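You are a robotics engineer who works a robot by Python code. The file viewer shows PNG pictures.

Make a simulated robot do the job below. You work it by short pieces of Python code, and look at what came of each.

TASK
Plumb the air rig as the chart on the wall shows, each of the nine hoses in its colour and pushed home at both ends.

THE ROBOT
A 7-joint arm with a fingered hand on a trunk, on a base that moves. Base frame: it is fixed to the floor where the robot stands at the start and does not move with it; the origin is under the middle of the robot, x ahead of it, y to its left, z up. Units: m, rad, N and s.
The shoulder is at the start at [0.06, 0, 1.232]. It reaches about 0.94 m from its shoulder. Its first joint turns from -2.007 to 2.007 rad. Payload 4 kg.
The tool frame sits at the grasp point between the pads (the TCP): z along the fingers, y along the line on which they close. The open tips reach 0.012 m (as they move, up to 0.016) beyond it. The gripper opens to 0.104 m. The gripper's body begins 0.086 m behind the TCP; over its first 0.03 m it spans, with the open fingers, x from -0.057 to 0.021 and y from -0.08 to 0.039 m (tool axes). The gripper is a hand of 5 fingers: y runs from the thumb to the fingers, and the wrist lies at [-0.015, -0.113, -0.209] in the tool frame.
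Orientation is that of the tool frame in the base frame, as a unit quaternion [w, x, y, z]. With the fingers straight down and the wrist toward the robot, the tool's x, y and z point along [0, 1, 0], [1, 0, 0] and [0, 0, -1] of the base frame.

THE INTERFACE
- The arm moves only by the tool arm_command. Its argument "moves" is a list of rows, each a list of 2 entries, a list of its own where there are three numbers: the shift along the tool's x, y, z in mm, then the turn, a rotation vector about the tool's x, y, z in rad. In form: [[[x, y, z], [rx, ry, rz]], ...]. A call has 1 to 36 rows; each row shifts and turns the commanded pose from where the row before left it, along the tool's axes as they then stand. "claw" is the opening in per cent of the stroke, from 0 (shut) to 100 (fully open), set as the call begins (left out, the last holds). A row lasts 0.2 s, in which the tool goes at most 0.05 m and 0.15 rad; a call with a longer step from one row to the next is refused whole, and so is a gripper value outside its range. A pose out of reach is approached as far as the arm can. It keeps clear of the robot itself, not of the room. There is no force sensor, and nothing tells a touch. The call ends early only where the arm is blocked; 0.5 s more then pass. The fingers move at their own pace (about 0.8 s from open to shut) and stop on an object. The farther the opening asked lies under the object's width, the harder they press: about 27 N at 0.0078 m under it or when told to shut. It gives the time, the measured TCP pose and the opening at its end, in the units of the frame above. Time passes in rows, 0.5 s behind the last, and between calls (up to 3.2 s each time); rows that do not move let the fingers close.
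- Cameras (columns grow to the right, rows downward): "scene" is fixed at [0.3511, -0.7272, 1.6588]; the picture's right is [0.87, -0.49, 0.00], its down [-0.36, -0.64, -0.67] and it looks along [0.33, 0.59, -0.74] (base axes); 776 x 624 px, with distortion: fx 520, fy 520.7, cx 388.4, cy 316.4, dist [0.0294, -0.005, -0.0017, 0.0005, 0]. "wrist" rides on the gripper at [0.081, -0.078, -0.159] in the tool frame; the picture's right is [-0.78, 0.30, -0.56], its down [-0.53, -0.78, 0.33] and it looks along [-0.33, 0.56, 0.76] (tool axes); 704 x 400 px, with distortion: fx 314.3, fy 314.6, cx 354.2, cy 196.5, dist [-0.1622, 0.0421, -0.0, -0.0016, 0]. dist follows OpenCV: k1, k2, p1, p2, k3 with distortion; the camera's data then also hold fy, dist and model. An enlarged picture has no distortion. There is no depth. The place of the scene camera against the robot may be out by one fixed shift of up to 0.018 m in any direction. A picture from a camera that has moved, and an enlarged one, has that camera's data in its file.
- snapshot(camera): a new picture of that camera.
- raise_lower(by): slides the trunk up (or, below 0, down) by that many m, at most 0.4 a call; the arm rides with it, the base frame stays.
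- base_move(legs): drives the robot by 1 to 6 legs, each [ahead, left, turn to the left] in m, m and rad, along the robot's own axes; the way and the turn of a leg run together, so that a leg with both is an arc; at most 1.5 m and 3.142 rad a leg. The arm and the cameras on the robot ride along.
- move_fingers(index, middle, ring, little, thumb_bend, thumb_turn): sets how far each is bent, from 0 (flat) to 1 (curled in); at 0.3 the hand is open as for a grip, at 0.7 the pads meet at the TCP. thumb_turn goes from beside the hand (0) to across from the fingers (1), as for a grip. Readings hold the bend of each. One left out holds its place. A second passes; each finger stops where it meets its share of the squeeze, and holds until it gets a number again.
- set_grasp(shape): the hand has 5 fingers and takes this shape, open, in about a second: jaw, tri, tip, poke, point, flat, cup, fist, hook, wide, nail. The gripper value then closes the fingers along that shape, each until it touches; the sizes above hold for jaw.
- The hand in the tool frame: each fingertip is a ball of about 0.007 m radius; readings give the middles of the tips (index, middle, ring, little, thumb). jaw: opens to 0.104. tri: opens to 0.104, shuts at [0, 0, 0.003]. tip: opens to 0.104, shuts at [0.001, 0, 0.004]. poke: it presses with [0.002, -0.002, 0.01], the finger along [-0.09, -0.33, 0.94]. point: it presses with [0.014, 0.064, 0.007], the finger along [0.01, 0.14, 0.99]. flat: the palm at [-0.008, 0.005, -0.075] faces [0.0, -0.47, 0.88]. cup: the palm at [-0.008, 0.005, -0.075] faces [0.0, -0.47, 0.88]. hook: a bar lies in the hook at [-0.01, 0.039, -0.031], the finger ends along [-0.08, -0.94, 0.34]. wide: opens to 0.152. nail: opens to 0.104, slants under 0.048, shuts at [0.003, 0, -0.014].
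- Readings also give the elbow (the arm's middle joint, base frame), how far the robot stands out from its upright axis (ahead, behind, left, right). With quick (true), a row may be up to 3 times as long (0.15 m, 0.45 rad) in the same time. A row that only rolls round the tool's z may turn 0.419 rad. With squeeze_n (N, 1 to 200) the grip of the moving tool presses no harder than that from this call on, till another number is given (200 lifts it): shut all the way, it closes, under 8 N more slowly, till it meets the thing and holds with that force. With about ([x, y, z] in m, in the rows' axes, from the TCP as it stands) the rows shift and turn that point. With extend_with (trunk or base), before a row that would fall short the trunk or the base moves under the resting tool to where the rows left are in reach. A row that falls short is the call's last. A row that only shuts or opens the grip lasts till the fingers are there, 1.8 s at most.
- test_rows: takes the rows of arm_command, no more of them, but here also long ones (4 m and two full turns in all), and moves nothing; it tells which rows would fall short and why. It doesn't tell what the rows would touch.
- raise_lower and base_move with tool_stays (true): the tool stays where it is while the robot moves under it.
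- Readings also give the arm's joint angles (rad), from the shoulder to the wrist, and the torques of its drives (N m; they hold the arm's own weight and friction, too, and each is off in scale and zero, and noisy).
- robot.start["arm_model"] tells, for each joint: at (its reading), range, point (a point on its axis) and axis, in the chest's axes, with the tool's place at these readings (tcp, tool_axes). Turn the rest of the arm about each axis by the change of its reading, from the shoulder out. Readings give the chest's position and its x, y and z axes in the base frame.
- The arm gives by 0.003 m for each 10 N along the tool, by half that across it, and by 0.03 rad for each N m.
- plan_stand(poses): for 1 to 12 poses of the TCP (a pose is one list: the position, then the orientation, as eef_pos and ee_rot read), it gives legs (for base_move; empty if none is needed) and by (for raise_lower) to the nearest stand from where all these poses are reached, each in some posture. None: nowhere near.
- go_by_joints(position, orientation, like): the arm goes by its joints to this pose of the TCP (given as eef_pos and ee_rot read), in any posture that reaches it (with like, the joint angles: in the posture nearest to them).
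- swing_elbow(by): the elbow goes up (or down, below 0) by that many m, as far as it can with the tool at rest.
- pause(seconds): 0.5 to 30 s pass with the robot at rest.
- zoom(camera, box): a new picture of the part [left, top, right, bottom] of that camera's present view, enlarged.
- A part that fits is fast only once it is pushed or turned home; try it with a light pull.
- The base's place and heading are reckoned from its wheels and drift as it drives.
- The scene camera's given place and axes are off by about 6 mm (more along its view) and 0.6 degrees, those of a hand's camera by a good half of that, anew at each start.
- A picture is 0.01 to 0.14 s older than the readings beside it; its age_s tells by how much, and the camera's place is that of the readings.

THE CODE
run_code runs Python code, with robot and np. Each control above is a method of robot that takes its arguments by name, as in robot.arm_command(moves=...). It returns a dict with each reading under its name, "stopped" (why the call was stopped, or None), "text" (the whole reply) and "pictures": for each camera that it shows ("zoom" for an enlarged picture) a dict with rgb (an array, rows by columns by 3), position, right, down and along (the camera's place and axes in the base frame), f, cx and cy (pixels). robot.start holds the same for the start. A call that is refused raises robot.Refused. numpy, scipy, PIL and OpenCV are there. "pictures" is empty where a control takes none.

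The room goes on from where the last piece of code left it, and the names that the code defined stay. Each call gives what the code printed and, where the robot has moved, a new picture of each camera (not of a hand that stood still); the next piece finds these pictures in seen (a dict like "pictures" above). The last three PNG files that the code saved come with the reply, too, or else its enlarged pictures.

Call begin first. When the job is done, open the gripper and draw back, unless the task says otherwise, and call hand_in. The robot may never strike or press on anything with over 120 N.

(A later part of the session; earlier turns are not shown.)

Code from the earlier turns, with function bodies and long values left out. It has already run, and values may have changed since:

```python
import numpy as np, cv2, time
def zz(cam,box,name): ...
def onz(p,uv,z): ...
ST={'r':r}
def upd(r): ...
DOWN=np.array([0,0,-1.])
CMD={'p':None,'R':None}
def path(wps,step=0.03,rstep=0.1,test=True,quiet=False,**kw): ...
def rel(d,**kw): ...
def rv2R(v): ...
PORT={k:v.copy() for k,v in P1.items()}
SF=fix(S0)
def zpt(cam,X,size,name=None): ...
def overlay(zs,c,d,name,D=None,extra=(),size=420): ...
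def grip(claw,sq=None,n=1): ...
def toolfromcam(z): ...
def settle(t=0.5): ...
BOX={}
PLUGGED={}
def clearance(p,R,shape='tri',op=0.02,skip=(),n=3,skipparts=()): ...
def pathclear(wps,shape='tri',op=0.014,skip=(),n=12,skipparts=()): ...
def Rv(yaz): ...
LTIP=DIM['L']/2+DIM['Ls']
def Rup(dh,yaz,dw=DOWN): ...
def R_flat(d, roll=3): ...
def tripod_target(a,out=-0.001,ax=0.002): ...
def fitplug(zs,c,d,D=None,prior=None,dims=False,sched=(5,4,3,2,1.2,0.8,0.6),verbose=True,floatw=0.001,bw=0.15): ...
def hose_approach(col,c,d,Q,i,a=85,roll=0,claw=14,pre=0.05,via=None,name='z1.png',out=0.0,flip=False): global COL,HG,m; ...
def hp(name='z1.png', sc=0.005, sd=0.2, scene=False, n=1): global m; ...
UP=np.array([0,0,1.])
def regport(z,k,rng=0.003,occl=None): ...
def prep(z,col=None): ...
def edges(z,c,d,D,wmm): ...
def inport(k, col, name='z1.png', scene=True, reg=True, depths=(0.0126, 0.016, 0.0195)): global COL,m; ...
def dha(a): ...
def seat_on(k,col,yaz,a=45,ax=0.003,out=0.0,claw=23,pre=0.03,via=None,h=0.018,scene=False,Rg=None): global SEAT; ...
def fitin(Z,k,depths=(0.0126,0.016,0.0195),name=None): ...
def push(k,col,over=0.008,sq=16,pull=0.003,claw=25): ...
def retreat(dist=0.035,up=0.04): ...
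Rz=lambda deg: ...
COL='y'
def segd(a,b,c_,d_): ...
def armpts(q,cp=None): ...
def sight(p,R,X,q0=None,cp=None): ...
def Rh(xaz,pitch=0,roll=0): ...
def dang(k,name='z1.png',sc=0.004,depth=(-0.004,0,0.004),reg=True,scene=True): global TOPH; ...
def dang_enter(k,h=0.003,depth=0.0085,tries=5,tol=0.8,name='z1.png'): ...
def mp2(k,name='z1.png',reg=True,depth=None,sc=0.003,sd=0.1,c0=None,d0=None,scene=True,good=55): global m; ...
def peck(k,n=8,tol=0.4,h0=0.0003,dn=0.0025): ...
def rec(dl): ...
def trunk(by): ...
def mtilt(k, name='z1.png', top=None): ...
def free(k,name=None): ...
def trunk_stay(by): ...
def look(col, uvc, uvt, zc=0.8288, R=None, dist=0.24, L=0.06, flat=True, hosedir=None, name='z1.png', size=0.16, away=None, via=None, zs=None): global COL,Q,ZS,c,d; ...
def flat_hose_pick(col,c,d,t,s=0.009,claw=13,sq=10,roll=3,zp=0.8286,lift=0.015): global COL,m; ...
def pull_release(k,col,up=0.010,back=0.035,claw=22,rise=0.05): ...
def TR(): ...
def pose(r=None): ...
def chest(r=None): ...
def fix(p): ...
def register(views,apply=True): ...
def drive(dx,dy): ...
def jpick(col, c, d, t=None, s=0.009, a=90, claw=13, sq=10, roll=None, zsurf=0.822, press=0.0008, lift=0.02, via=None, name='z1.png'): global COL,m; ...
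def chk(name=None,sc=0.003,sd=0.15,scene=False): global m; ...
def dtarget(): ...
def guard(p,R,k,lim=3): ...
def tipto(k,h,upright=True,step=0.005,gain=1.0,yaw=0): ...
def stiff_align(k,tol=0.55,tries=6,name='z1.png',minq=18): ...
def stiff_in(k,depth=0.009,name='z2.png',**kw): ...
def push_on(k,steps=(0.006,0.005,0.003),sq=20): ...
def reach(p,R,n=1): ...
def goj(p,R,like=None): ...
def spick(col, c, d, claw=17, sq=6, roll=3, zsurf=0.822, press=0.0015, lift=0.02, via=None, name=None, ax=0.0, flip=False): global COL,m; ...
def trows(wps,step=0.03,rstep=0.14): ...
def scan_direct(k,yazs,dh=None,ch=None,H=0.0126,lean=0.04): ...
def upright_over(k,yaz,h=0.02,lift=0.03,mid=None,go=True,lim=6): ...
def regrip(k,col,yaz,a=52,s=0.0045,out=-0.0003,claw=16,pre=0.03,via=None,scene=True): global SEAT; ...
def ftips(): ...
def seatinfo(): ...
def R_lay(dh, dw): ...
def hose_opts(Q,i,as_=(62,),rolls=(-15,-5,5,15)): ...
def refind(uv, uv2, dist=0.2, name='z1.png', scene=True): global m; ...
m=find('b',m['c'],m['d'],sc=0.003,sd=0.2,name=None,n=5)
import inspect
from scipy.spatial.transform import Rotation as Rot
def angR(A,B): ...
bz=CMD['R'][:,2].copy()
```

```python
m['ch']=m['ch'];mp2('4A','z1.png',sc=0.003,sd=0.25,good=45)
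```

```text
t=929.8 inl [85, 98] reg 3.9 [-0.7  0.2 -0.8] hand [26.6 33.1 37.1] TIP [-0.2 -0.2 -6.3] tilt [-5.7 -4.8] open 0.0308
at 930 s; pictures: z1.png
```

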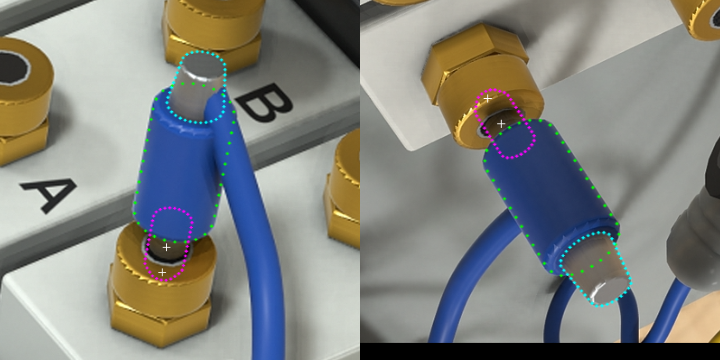

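```python
def inport(k,col,name='z1.png',scene=True,reg=True,depths=(0.0126,0.016,0.0195),sd=0.12):
    global m,COL
    COL=col;P=PORT[k];c=P+UP*0.017
    zw=prep(zpt('wrist',P+UP*0.012,0.11),col);Z=([prep(zpt('scene',P+UP*0.012,0.12),col)] if scene else [])+[zw];sh=np.zeros(3);rs_=0
    if reg:
        sh,rs_=regport(zw,k)
        if rs_>2.3: zw['position']=zw['position']+sh;zw['exact']=True
    def prior(cc,dd):
        x=cc+dd*((P[2]-0.003-cc[2])/dd[2]);return np.r_[(x-P)[:2]/0.0003,dd[:2]/sd]
    best=None;ds=[DOWN]
    if m['d'][2]<-0.96 and np.linalg.norm(m['d'][:2])>0.04: ds.append(m['d'].copy())
    def go(h,d0):
        nonlocal best
        c0=P-UP*0.003-d0*(h+0.003)
        c2,d2,q=fitplug(Z,c0,d0,sched=(2.0,1.2,0.7),bw=0.2,verbose=False,prior=prior)
        if best is None or sum(q)>best[0]: best=(sum(q),c2,d2,q,zw['position'].copy(),h)
    for d0 in ds:
        for h in depths: go(h,d0)
    if min(best[3])<50:
        h=best[5]
        for a_ in range(0,360,60):
            d0=np.array([0.11*np.cos(np.radians(a_)),0.11*np.sin(np.radians(a_)),-1]);go(h,d0/np.linalg.norm(d0))
    _,c,d,q,zw['position'],_=best
    pt,Rt=toolfromcam(zw);tip=c+d*LTIP
    m=dict(c=c,d=d,ch=Rt.T@(c-pt),dh=Rt.T@d,pt=pt,Rt=Rt,q=q,Z=Z,tip=tip,err=(tip-P)*1000,h=(c[2]-P[2])*1000)
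    print('  t=%.1f inl'%ST['r']['t'],q,'reg %.1f'%rs_,np.round(sh*1000,1),'hand',np.round(m['ch']*1000,1),'H %.1f'%m['h'],'tilt',np.round(np.degrees(d[:2]),1),'open',ST['r']['opening'])
    if name: overlay(Z,c,d,name,extra=[P,tip],size=360)
    return m
def seat_on(k,col,yaz,a=45,ax=0.003,out=0.0,claw=25,pre=0.03,via=None,h=0.018,scene=False,Rg=None):
    global SEAT
    P=PORT[k]
    if Rg is None: Rg=Rup(dha(a),yaz)
    tg=tripod_target(a,out,ax)+[0,0.001,0];pg=P+UP*h-Rg@tg;nv=Rg@np.array([-np.cos(np.radians(a)),0,np.sin(np.radians(a))])
    ap=nv*0.9+DOWN*0.45
    wps=(via or [])+[(pg-ap*pre,Rg),(pg-ap*0.016,Rg,0.012)];print(' clear',pathclear(wps+[(pg,Rg)],op=0.023,skip=(k,)))
    path(wps,claw=claw,rstep=0.14,quiet=True);settle()
    def err():
        cc=m['c'].copy();cc[:2]=0.4*cc[:2]+0.6*P[:2];return cc-(m['pt']+m['Rt']@tg)
    inport(k,col,None,scene=scene,depths=(h,))
    rel(err(),step=0.006,test=False,quiet=True);settle()
    for i in range(2):
        inport(k,col,'z1.png',scene=scene,depths=(m['h']/1000,));e=err();print('   e',np.round(e*1000,1))
        if np.linalg.norm(e)<0.0009: break
        if np.linalg.norm(e)>0.006: raise RuntimeError('far off')
        rel(e,test=False,quiet=True);settle()
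    SEAT=dict(ap=ap,nv=nv,p=CMD['p'].copy(),h=m['h'])
Rg=Rup(dha(45),5)
seat_on('4A','b',5,h=0.019,via=[(CMD['p']+[0.0,0.012,0.0],None)])
```

```text
clear [(28.2, 'ipip', '3B', 0.08), (25.0, 'itip', '3A', 1.0), (24.8, 'idip', '3B', 1.0), (17.4, 'idip', '4B', 1.0)]
at [ 0.8777 -0.1614  0.9257] err mm [1.5 0.1 3.7] rad [0.001 0.006 0.003] open 0.0257
  t=932.7 inl [92] reg 5.0 [-0.2 -0.3  0.3] hand [ 0.6  3.1 21.6] H 19.1 tilt [-5.  -5.7] open 0.0257
  t=934.3 inl [90] reg 4.7 [ 0.4  0.6 -0.4] hand [1.8 2.9 4.4] H 19.0 tilt [-4.6 -6. ] open 0.0257
   e [ 0.7 -0.3  1. ]
  t=935.3 inl [92] reg 5.0 [-0.3  0.1 -1. ] hand [3.1 1.1 3.5] H 19.1 tilt [-4.  -6.7] open 0.0257
   e [-1.1  0.9  0.7]
at 936 s; pictures: scene, wrist, z1.png
```

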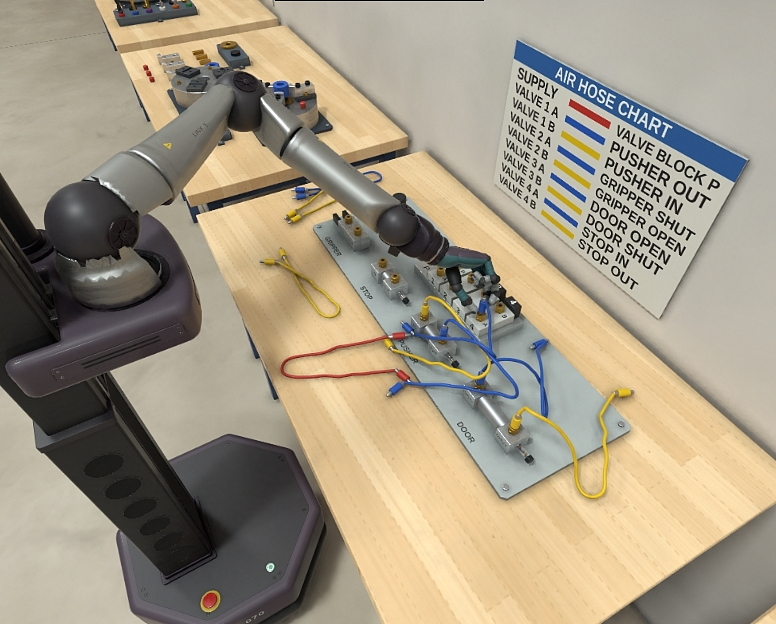

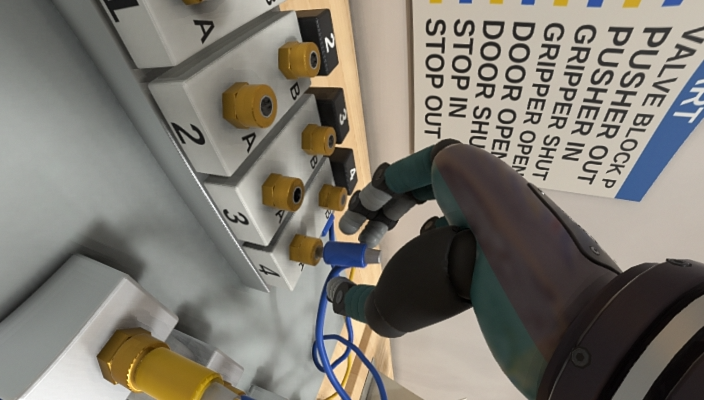

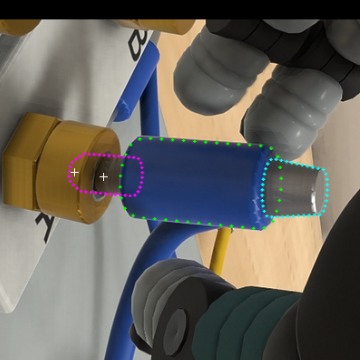

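```python
hs=push('4A','b');print(hs)
```

```text
at [ 0.8807 -0.1743  0.9102] err mm [ 3.1 -0.2 11.4] rad [-0.005 -0.001  0.   ] open 0.0086
at [ 0.8779 -0.1743  0.9104] err mm [ 0.3 -0.2  4.6] rad [ 0.002  0.003 -0.002] open 0.0084
  cmd-meas z at push/pull -11.4 -1.6
   inl [35] reg 3.9 H 18.1 hand [ 0.2 -1.1  3.1] tool z 0.9109
   inl [62] reg 3.8 H 18.9 hand [ 2.  -0.3  3.6] tool z 0.9133
   inl [84] reg 4.1 H 16.7 hand [-1.2  0.4  1.3] tool z 0.9072
[np.float64(18.073419550865832), np.float64(18.879653548854904), np.float64(16.6775920559743)]
at 942 s; pictures: scene, wrist, z1.png, z2.png, z3.png
```

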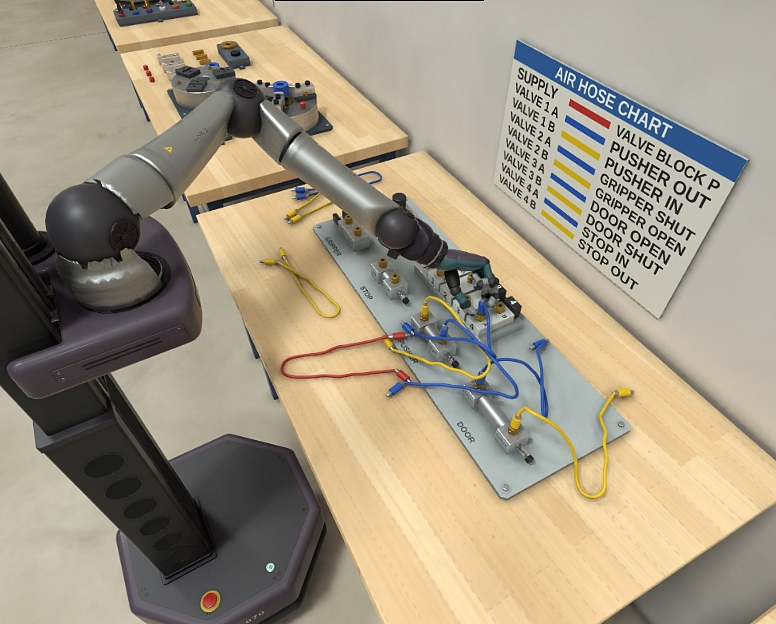

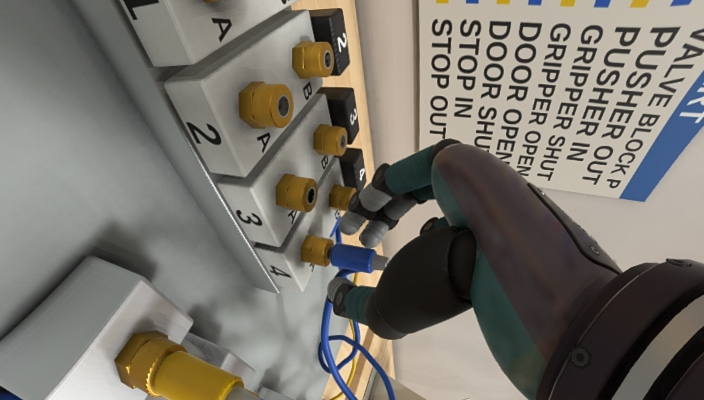

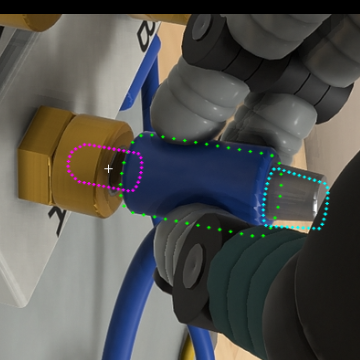

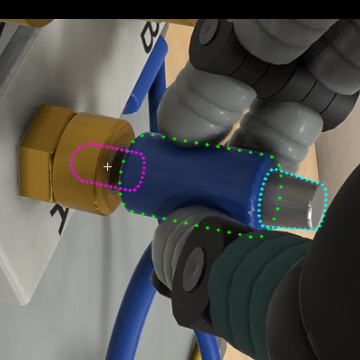

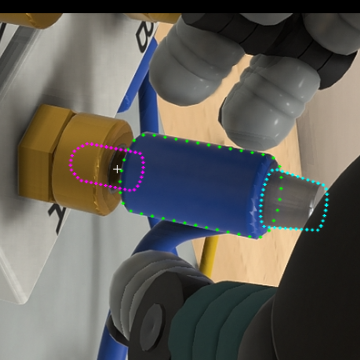

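```python
inport('4A','b','z1.png',scene=True,sd=0.2)
print(m['c']-PORT['4A'],CMD['p'],pose()[0])
print(np.round(CMD['R'],2))
zpt('scene',PORT['4A']+UP*0.015,0.14,'z2.png');
```

```text
t=941.6 inl [85, 81] reg 4.0 [-0.9 -1.1  0.7] hand [-1.3  0.5  1.5] H 16.5 tilt [ 0.4 -3.1] open 0.0274
[-0.0002  0.0012  0.0165] [ 0.8776 -0.1741  0.9058] [ 0.8793 -0.1749  0.9078]
[[-0.06  1.    0.06]
 [ 0.7   0.09 -0.7 ]
 [-0.71  0.   -0.71]]
at 942 s; pictures: z1.png, z2.png
```

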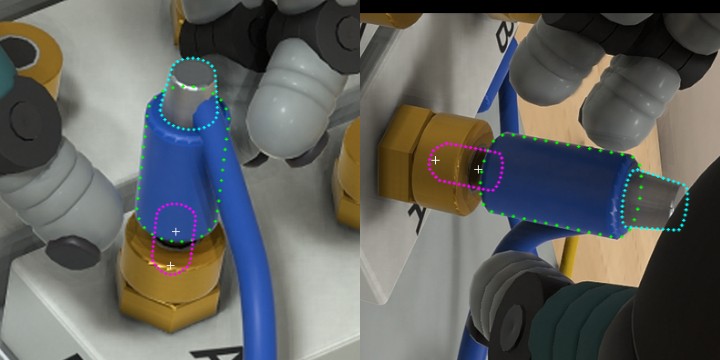

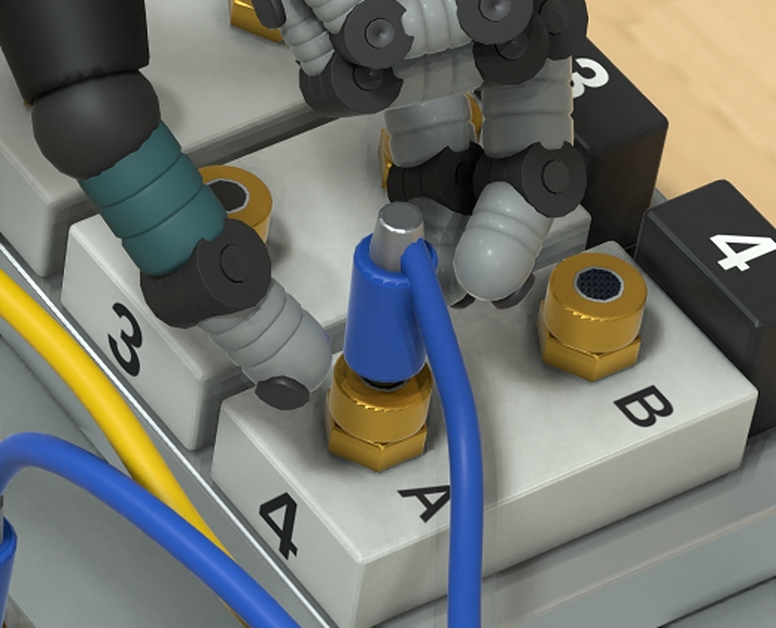

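```python
retreat(0.03,0.05)
r=upd(robot.set_grasp(shape='poke'));print(r['fingertips'],r['opening'])
```

```text
[[0.0006, 0.0043, 0.0046], [-0.0089, -0.003, -0.0448], [-0.0249, -0.0067, -0.0486], [-0.0378, -0.0087, -0.0553], [0.0113, 0.001, -0.038]] 0.0
at 945 s; pictures: scene, wrist
```

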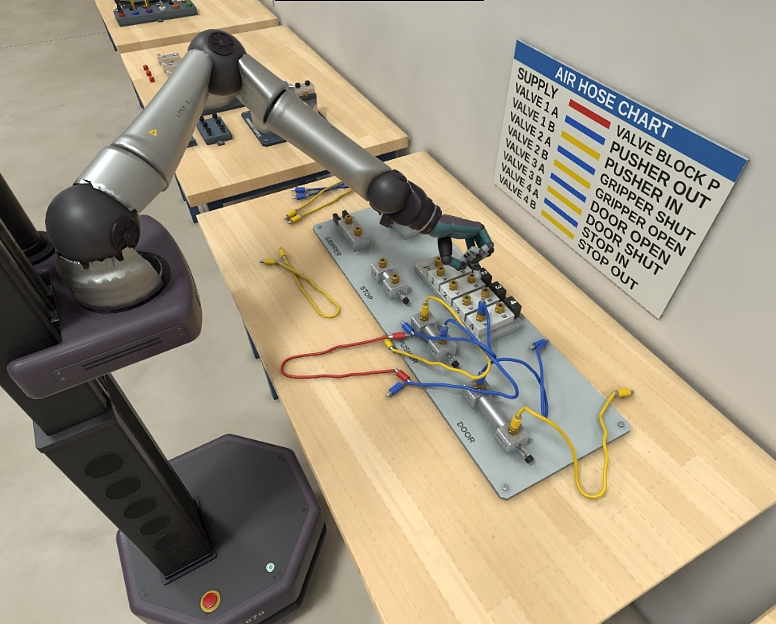

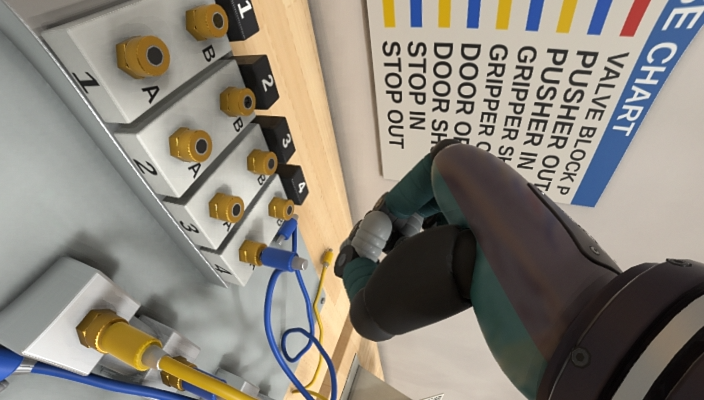

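```python
r=upd(robot.move_fingers(thumb_bend=0.35));print(r['fingertips'])
FD=np.array([-0.09,-0.33,0.94]);FD/=np.linalg.norm(FD)
def R_poke(yaz):
    R0=Rz(yaz)@np.array([[0,1,0],[1,0,0],[0,0,-1.]]).T
    v=R0@FD;ax=np.cross(v,DOWN);s=np.linalg.norm(ax)
    return rv2R(ax/s*np.arcsin(s))@R0
Rp=R_poke(5);print(np.round(Rp,2),angR(Rp,CMD['R']))
FT=np.array(r['fingertips'][0])
top=PORT['4A']+UP*(0.0165+0.0222)
pp=top+UP*(0.007+0.02)-Rp@FT
print(pp,CMD['p'],pathclear([(pp,Rp)],op=0.0))
path([(pp+UP*0.01,Rp),(pp,Rp,0.01)],rstep=0.12);settle()
inport('4A','b','z1.png',sd=0.2)
```

```text
[[0.0019, 0.0021, 0.0041], [-0.0089, -0.004, -0.0472], [-0.025, -0.0063, -0.0547], [-0.0365, -0.0091, -0.0608], [0.0016, -0.017, -0.0082]]
[[-0.1   0.94  0.32]
 [ 0.99  0.07  0.12]
 [ 0.09  0.33 -0.94]] 53.655166403611645
[ 0.8756 -0.181   0.9591] [ 0.8752 -0.1472  0.9693] [(54.7, 'ttip', '4A', 1.0)]
at [ 0.8771 -0.1813  0.9603] err mm [ 1.5 -0.2  1.2] rad [0.001 0.005 0.005] open 0.0409
  t=949.2 inl [63, 87] reg 3.0 [-0.2  0.1 -0.3] hand [  0.5 -15.4  50.4] H 16.6 tilt [ 0.1 -3.1] open 0.0409
at 949 s; pictures: scene, wrist, z1.png
```

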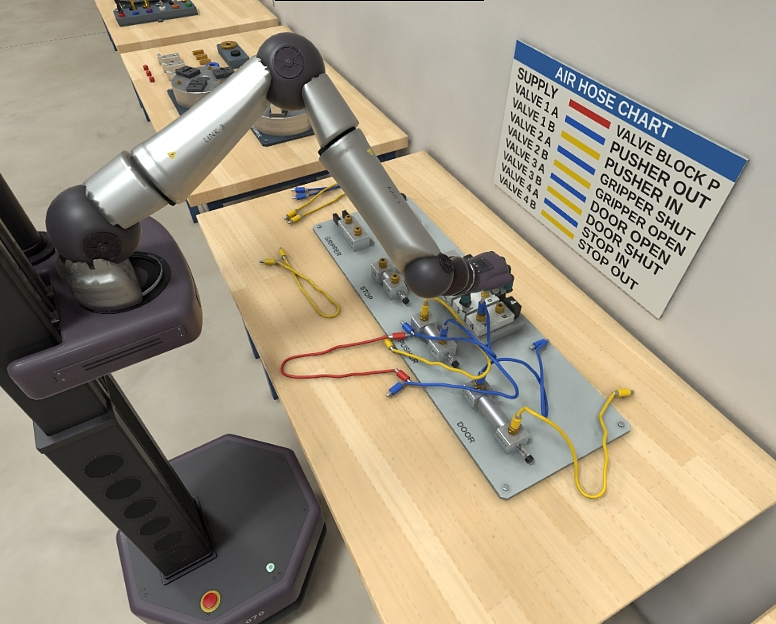

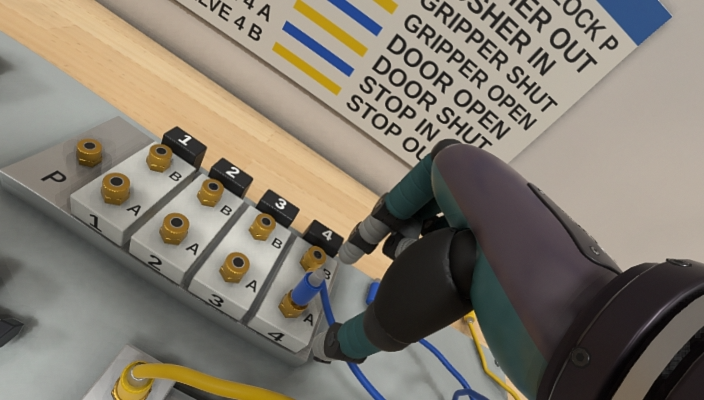

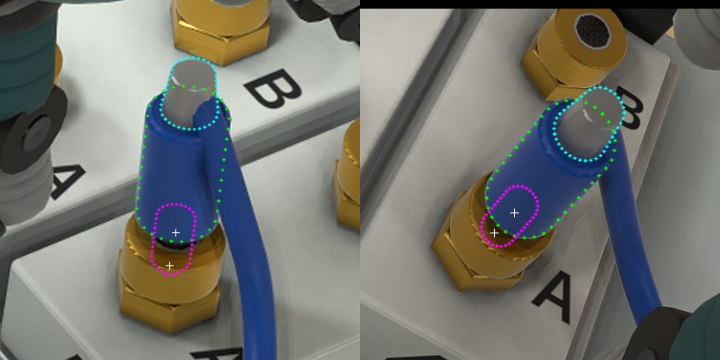

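```python
def poke_to(k,gap,name='z1.png'):
    FT=np.array(ST['r']['fingertips'][0]);top=m['c']-m['d']*0.0222
    tgt=top.copy();tgt[:2]=0.5*top[:2]+0.5*PORT[k][:2];tgt[2]+=0.007+gap
    e=tgt-(m['pt']+m['Rt']@FT);print('  e',np.round(e*1000,1),'FT',FT)
    return e
e=poke_to('4A',0.003);rel(e,step=0.006,test=False);settle()
inport('4A','b',None,sd=0.2);e=poke_to('4A',0.003)
FT=np.array(ST['r']['fingertips'][0]);X=m['pt']+m['Rt']@FT
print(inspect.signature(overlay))
Z=[prep(zpt('scene',X-UP*0.015,0.1),'b'),prep(zpt('wrist',X-UP*0.015,0.1),'b')]
ring=[X+0.007*np.array([np.cos(a)*np.cos(b),np.sin(a)*np.cos(b),np.sin(b)]) for a in np.radians([0,90,180,270]) for b in [0]]+[X,X-UP*0.007]
overlay(Z,m['c'],m['d'],'z1.png',extra=ring,size=460)
```

```text
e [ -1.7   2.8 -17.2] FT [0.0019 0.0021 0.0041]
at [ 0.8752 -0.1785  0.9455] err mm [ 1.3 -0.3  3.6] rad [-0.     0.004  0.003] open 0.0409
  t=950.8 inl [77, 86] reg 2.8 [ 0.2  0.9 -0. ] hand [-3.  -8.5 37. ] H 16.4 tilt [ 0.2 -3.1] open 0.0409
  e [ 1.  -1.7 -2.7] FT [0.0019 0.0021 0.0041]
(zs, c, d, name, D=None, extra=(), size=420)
at 951 s; pictures: scene, wrist, z1.png
```

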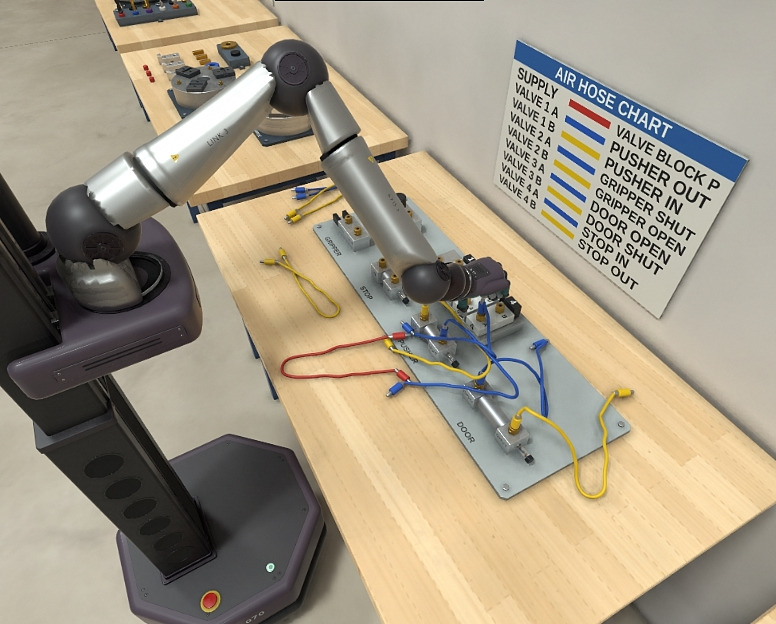

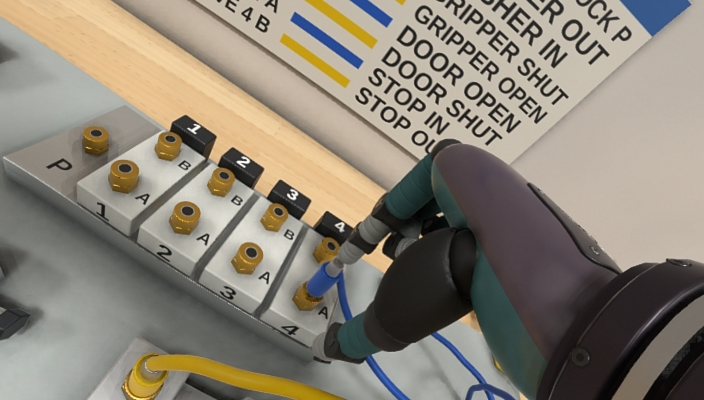

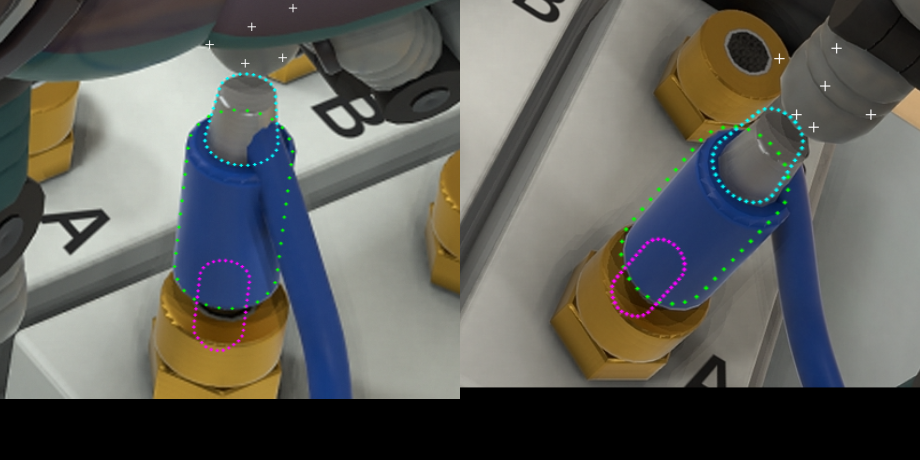

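```python
rel(e,test=False,quiet=True);settle()
inport('4A','b',None,sd=0.2,depths=(0.0165,));e=poke_to('4A',0.0)
rel([e[0],e[1],0],test=False,quiet=True)
rel([0,0,e[2]-0.005],step=0.003,test=False);settle()
inport('4A','b','z1.png',sd=0.2);poke_to('4A',0)
if m['h']>13.2:
    rel([0,0,-0.004],step=0.003,test=False);settle()
    inport('4A','b','z2.png',sd=0.2);poke_to('4A',0)
```

```text
at [ 0.8762 -0.1817  0.9434] err mm [ 1.3 -1.7  4.2] rad [-0.     0.004  0.003] open 0.0409
  t=952.3 inl [65, 82] reg 2.9 [-0.3 -0.1 -0.4] hand [-0.7 -8.6 32.6] H 16.6 tilt [ 0.2 -3.1] open 0.0409
  e [-0.8 -0.2 -2.2] FT [0.0022 0.0024 0.0033]
at [ 0.8749 -0.1795  0.938 ] err mm [0.8 0.7 6. ] rad [0.001 0.003 0.003] open 0.0406
  t=954.0 inl [74, 70] reg 2.9 [-0.5  0.8 -1. ] hand [-0.3 -5.6 29.4] H 16.6 tilt [-0.5 -2.3] open 0.0412
  e [0.4 0.5 2.3] FT [0.0017 0.0029 0.004 ]
at [ 0.8746 -0.1821  0.9368] err mm [ 0.5 -1.9  8.8] rad [-0.    -0.005  0.004] open 0.0426
  t=955.3 inl [78, 79] reg 2.8 [-0.7  2.  -1.8] hand [-0.1 -4.8 28.5] H 16.0 tilt [-2.8 -2. ] open 0.0426
  e [0.2 0.2 2.8] FT [0.0021 0.0039 0.0037]
at 955 s; pictures: scene, wrist, z1.png, z2.png
```

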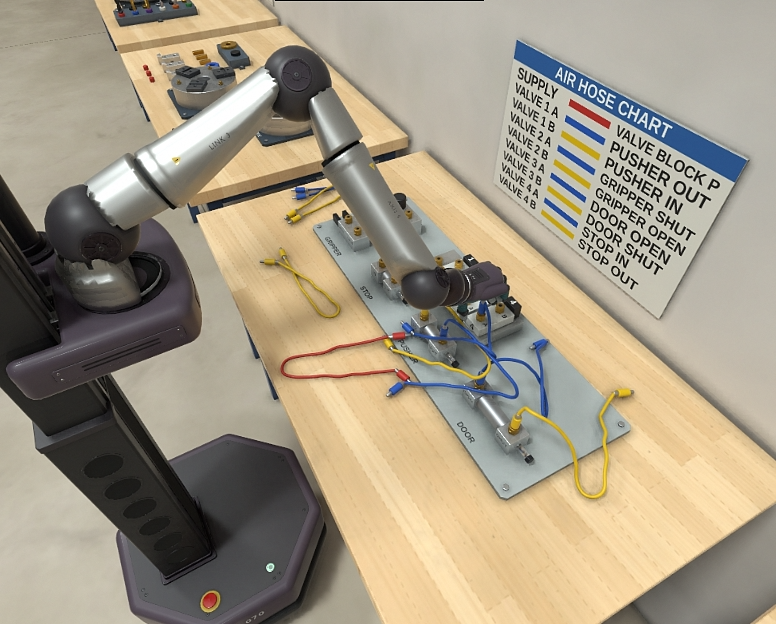

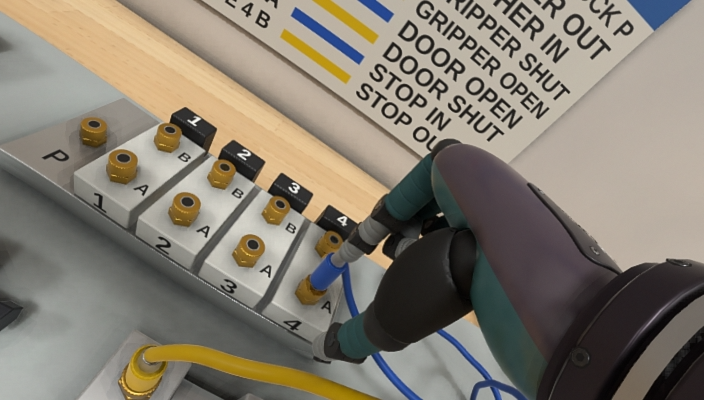

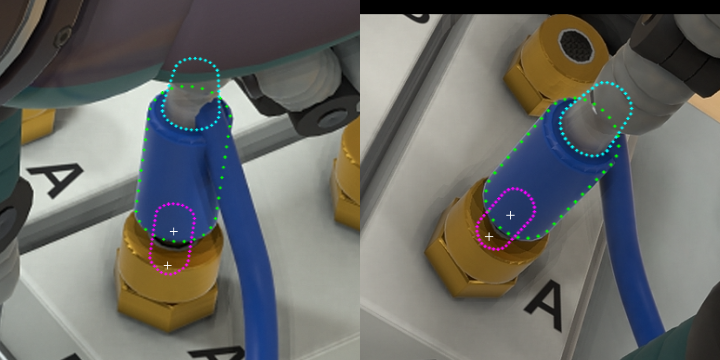

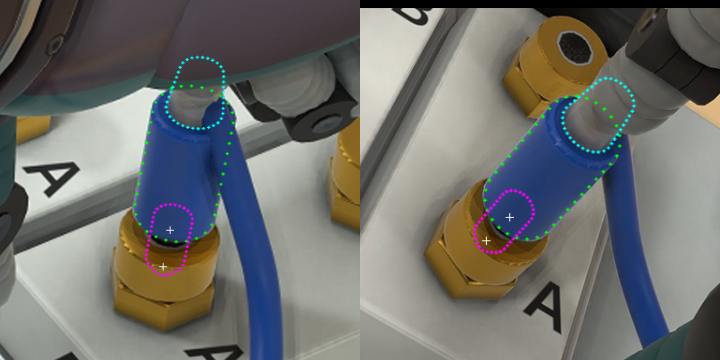

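```python
for i in range(2):
    rel([-0.0006,0,-0.003],step=0.003,test=False);settle()
    inport('4A','b','z%d.png'%(i+1),sd=0.2,depths=(0.0126,0.015));poke_to('4A',0)
    if m['h']<13.2: break
```

```text
at [ 0.8754 -0.1828  0.9336] err mm [ 1.9 -2.6  8.6] rad [ 0.    -0.005  0.001] open 0.0417
  t=956.6 inl [49, 78] reg 2.8 [-0.9  0.1 -1.3] hand [-0.5 -4.7 29.7] H 13.0 tilt [-1.9 -2.2] open 0.0417
  e [0.5 0.  1.6] FT [0.002  0.004  0.0037]
at 957 s; pictures: scene, wrist, z1.png
```

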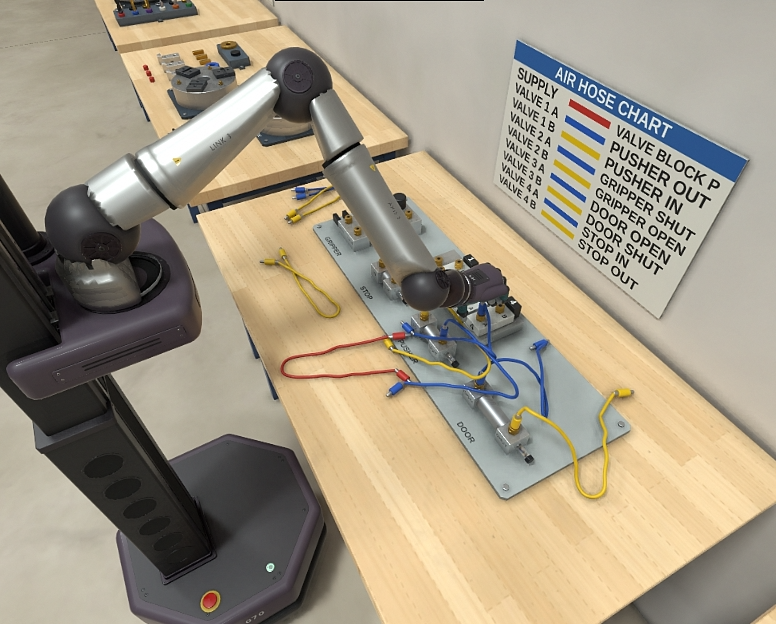

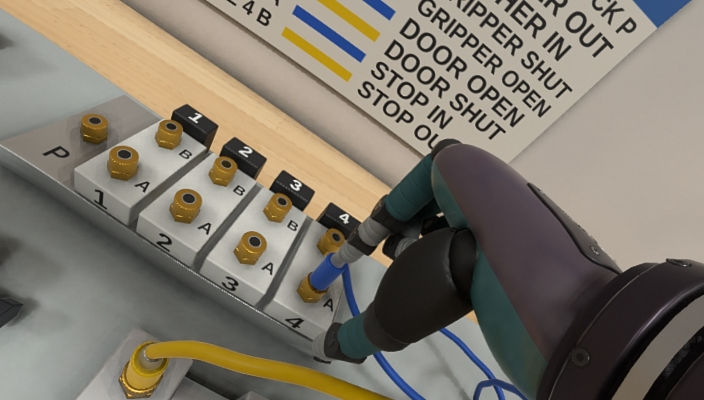

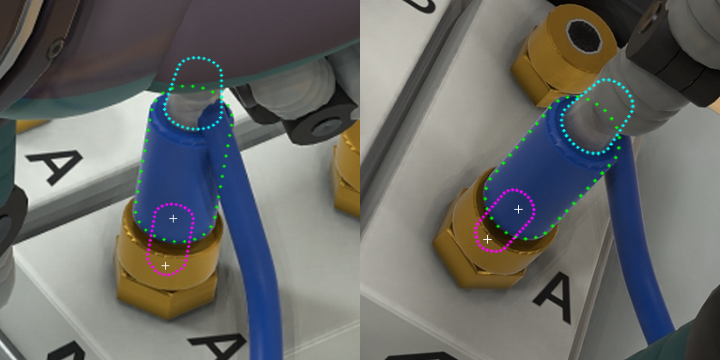

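```python
rel([0,0,-0.0025],step=0.003,test=False);settle()
inport('4A','b','z1.png',sd=0.2,depths=(0.0126,))
rel([0,0,0.025],step=0.006,test=False);settle()
inport('4A','b','z2.png',sd=0.2,depths=(0.0126,))
```

```text
at [ 0.8754 -0.1828  0.9335] err mm [ 1.9 -2.6 11. ] rad [ 0.    -0.008  0.003] open 0.0418
  t=957.6 inl [59, 77] reg 2.8 [0.5 0.  0.7] hand [-0.6 -4.6 29.8] H 12.7 tilt [-2.4 -2.1] open 0.0418
at [ 0.8736 -0.1802  0.9507] err mm [ 0.1 -0.   3.2] rad [-0.     0.004  0.003] open 0.0403
  t=959.5 inl [78, 87] reg 2.9 [-0.2  1.1 -0.7] hand [-2.9 -9.6 44.6] H 12.7 tilt [-0.5 -1.7] open 0.0403
at 959 s; pictures: scene, wrist, z1.png, z2.png
```

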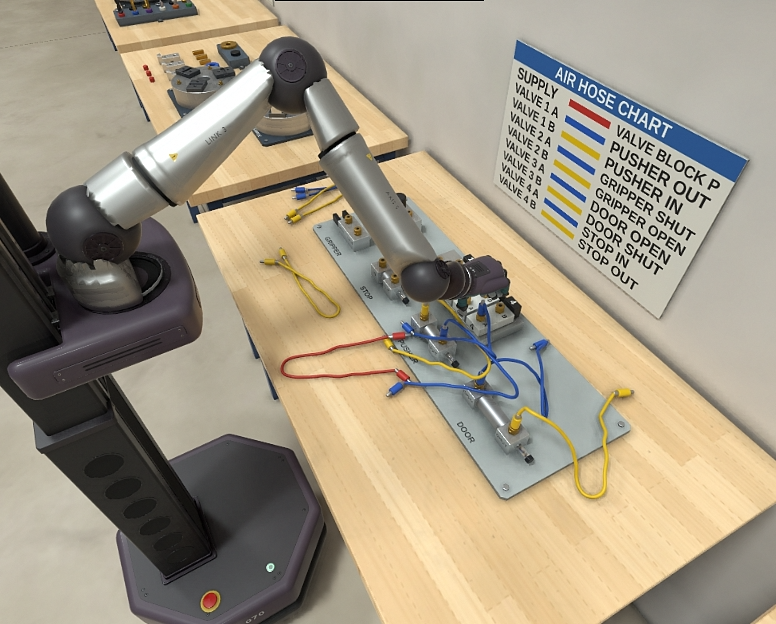

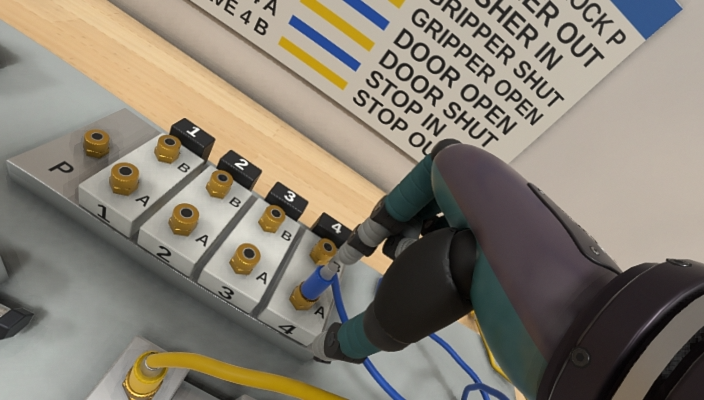

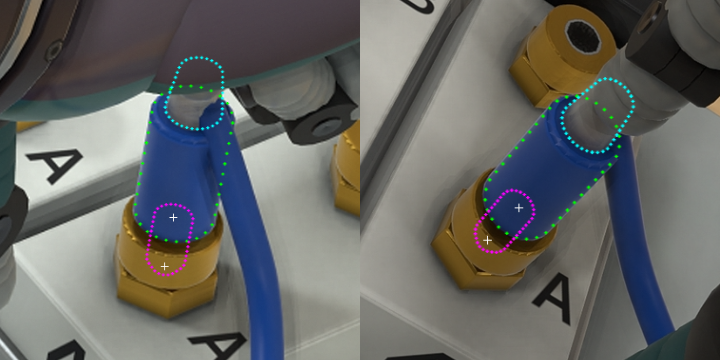

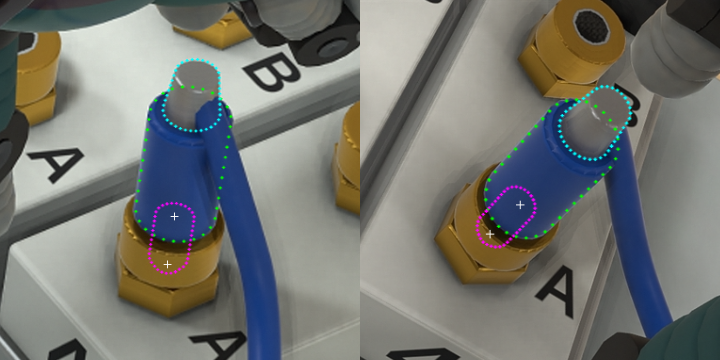

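```python
PLUGGED['4A']='b'
path([(CMD['p']+[0,0.02,0.06],None),(np.array([0.80,0.10,1.08]),Rv(20)@np.eye(3) if False else CMD['R'])],rstep=0.14,step=0.04)
r=upd(robot.set_grasp(shape='tri'));grip(16)
print(BOX)
```

```text
at [0.801  0.0986 1.0808] err mm [ 1.  -1.4  0.8] rad [-0.002  0.005  0.003] open 0.0403
{'table': (array([ 0.456, -0.68 ,  0.78 ]), array([1.18 , 0.57 , 0.822])), 'panel': (array([ 0.712, -0.478,  0.78 ]), array([1.002, 0.368, 0.83 ])), 'wall': (array([ 1.18, -2.  ,  0.  ]), array([1.4, 2. , 2. ])), 'vbase': (array([ 0.857, -0.19 ,  0.78 ]), array([0.975 , 0.088 , 0.8525])), 'valves': (array([ 0.864, -0.172,  0.78 ]), array([0.952 , 0.027 , 0.8745])), 'sol': (array([ 0.952, -0.168,  0.78 ]), array([0.978, 0.023, 0.886])), 'reg': (array([0.902, 0.198, 0.78 ]), array([0.942 , 0.283 , 0.8786])), 'knob': (array([0.904, 0.243, 0.78 ]), array([0.94 , 0.28 , 0.918])), 'gauge': (array([0.885, 0.24 , 0.78 ]), array([0.902, 0.282, 0.882])), 'grip': (array([0.77 , 0.212, 0.78 ]), array([0.804, 0.335, 0.867])), 'stop': (array([0.769 , 0.0226, 0.78  ]), array([0.805 , 0.1187, 0.8665])), 'stoprod': (array([ 0.78  , -0.0194,  0.78  ]), array([0.794 , 0.0406, 0.856 ])), 'push': (array([ 0.769 , -0.1784,  0.78  ]), array([ 0.805 , -0.0704,  0.8665])), 'pushrod': (array([ 0.78  , -0.2204,  0.78  ]), array([ 0.794 , -0.1604,  0.856 ])), 'door': (array([ 0.769 , -0.4094,  0.78  ]), array([ 0.805 , -0.2694,  0.8665])), 'doorrod': (array([ 0.78  , -0.4514,  0.78  ]), array([ 0.794 , -0.3914,  0.856 ]))}
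at 965 s; pictures: scene, wrist
```

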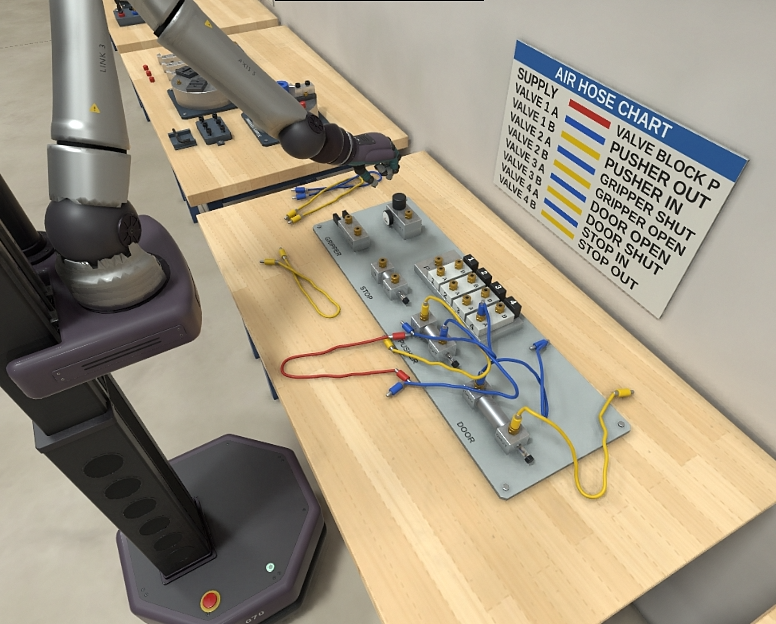

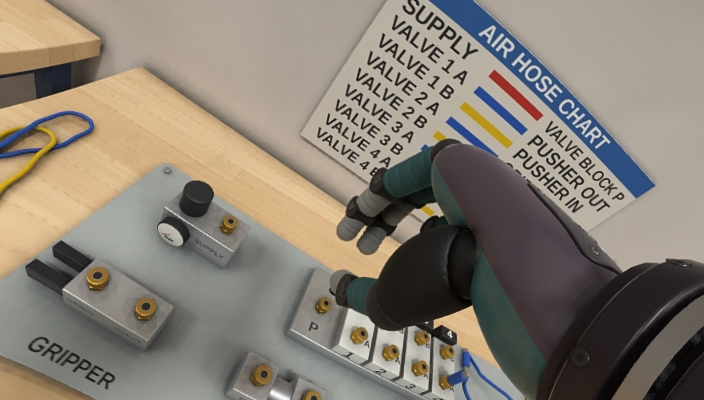

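```python
zz('scene',(365,275,565,435),'z1.png');zz('scene',(240,160,420,330),'z2.png');zz('scene',(480,320,680,510),'z3.png');
```

```text
at 965 s; pictures: z1.png, z2.png, z3.png
```

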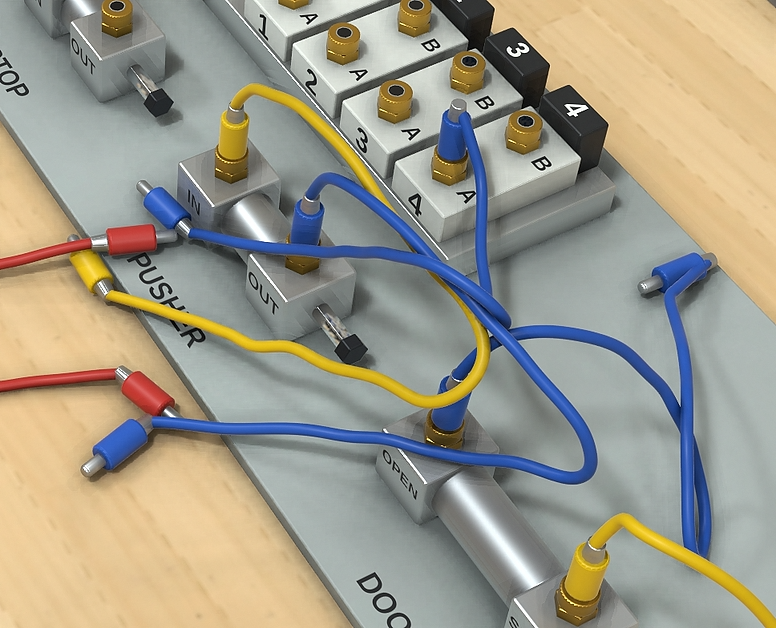

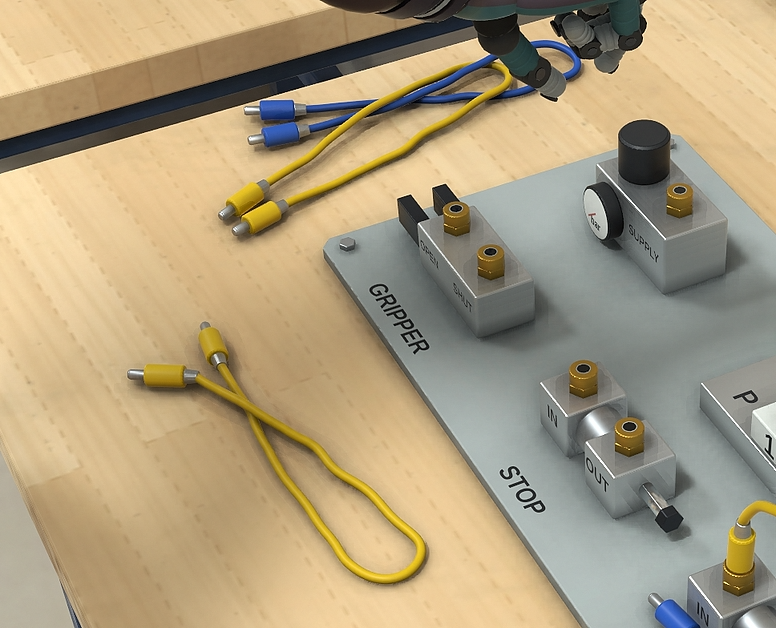

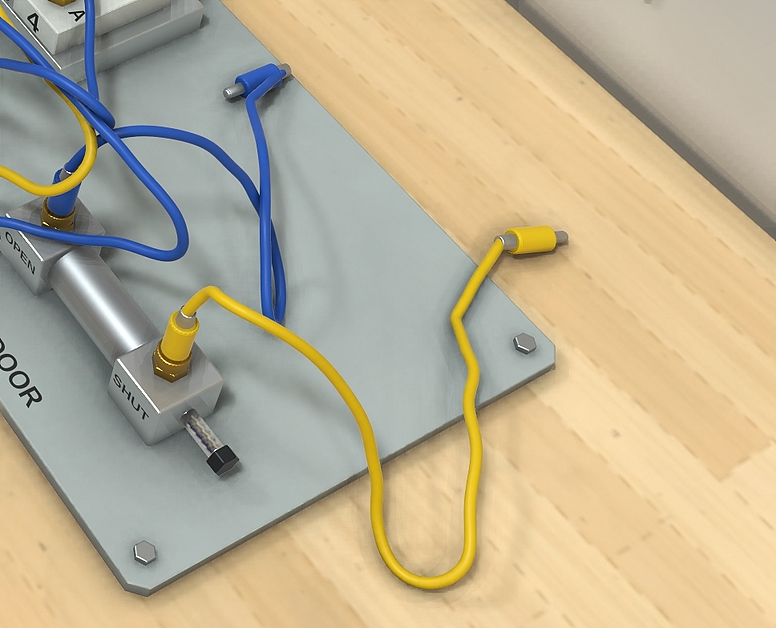

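```python
def zpx(box,uv):
    z=robot.zoom(camera='scene',box=[int(b) for b in box])['pictures']['zoom'];return z
print(onz(SF,(278,260),0.8288),onz(SF,(268,261),0.8288),onz(SF,(261,261),0.8288))
zz('scene',(252,238,312,286),'z2.png')
look('y',(269.5,261.2),(261,260.8))
```

```text
[0.5972 0.2583 0.8288] [0.5746 0.267  0.8288] [0.5598 0.2756 0.8288]
 clear [(54.0, 'ttip', 'table', 1.0)]
c [0.578  0.262  0.8288] az 147 pitch -0 inl [84, 92] hose az 108 z [ 7.2  8.   9.  10.3 11.8 13.8 16.3 18.5] score [0.7 0.8 0.8 0.8 0.9 0.9 0.9 0. ]
at 968 s; pictures: scene, wrist, z2.png, z1.png
```

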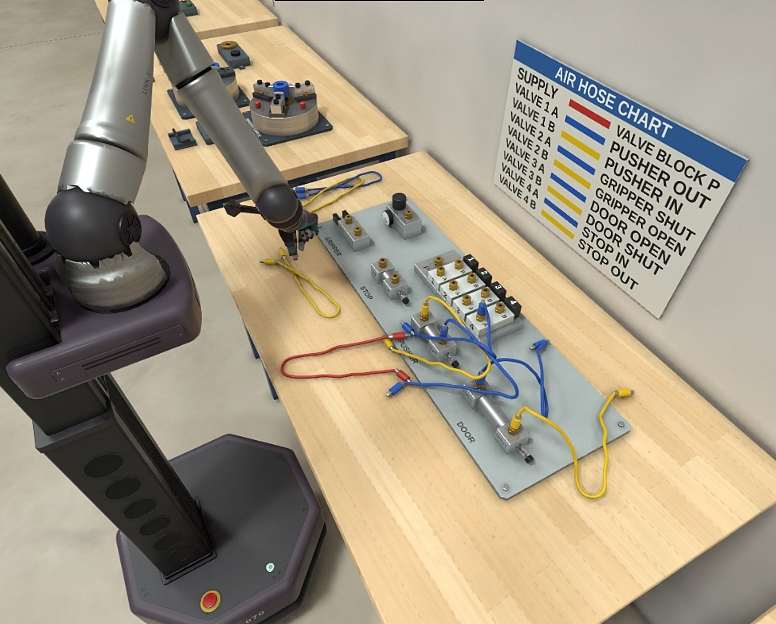

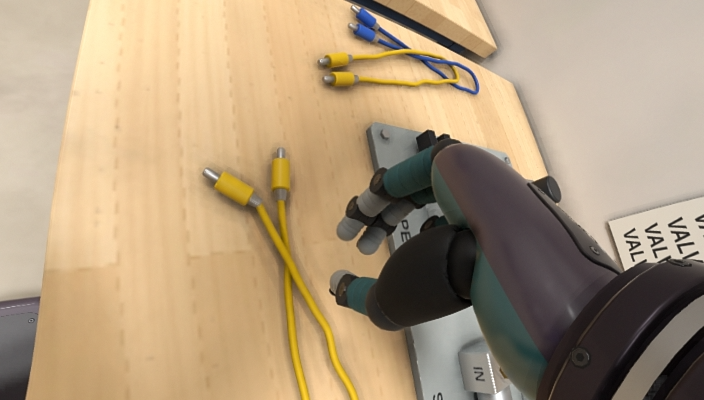

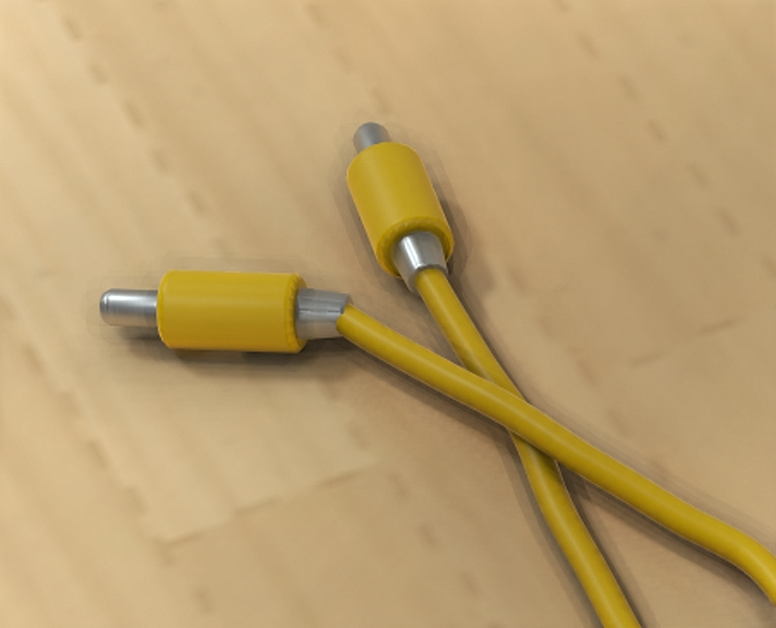

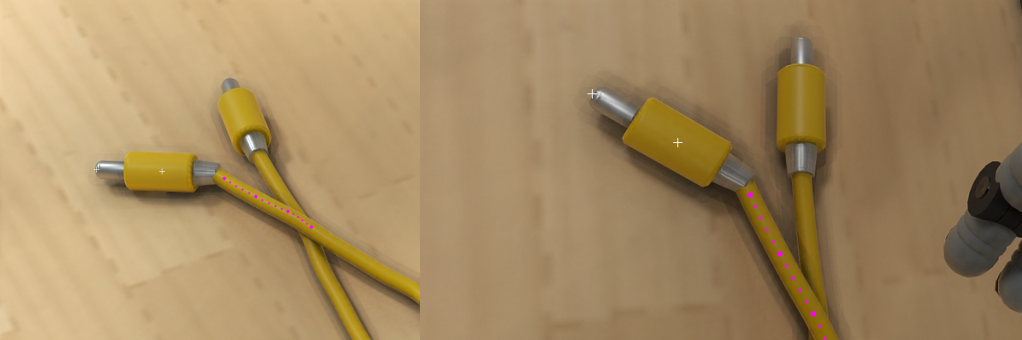

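```python
Rg=Rh(135,0,0) if False else R_flat(np.array([np.cos(np.radians(135)),np.sin(np.radians(135)),0]),0)
look('b',(396.3,388.5),(387.5,394.5),zc=0.835,R=Rg,flat=False,hosedir=[0.7,-0.7,0.2],away=[(CMD['p']+[0,0,0.08],None)],via=[(np.array([0.64,-0.15,1.0]),Rg)],L=0.08)
```

```text
clear [(125.5, 'mdip', 'PIhose', 0.92), (28.8, 'lpip', 'DOhose', 1.0)]
at [ 0.6985 -0.2829  0.9009] err mm [ 1.4 -3.9  7. ] rad [-0.002  0.005  0.005] open 0.016
c [ 0.6552 -0.216   0.8297] az -166 pitch 1 inl [100, 111] hose az 124 z [ 7.2 10.4 13.9 17.3 20.3 22.9 25.6 28.5 31.7 35.4 39.7] score [0.9 0.9 0.9 0.9 1.  1.  1.  1.  1.  0.8 0.7]
at 973 s; pictures: scene, wrist, z1.png
```

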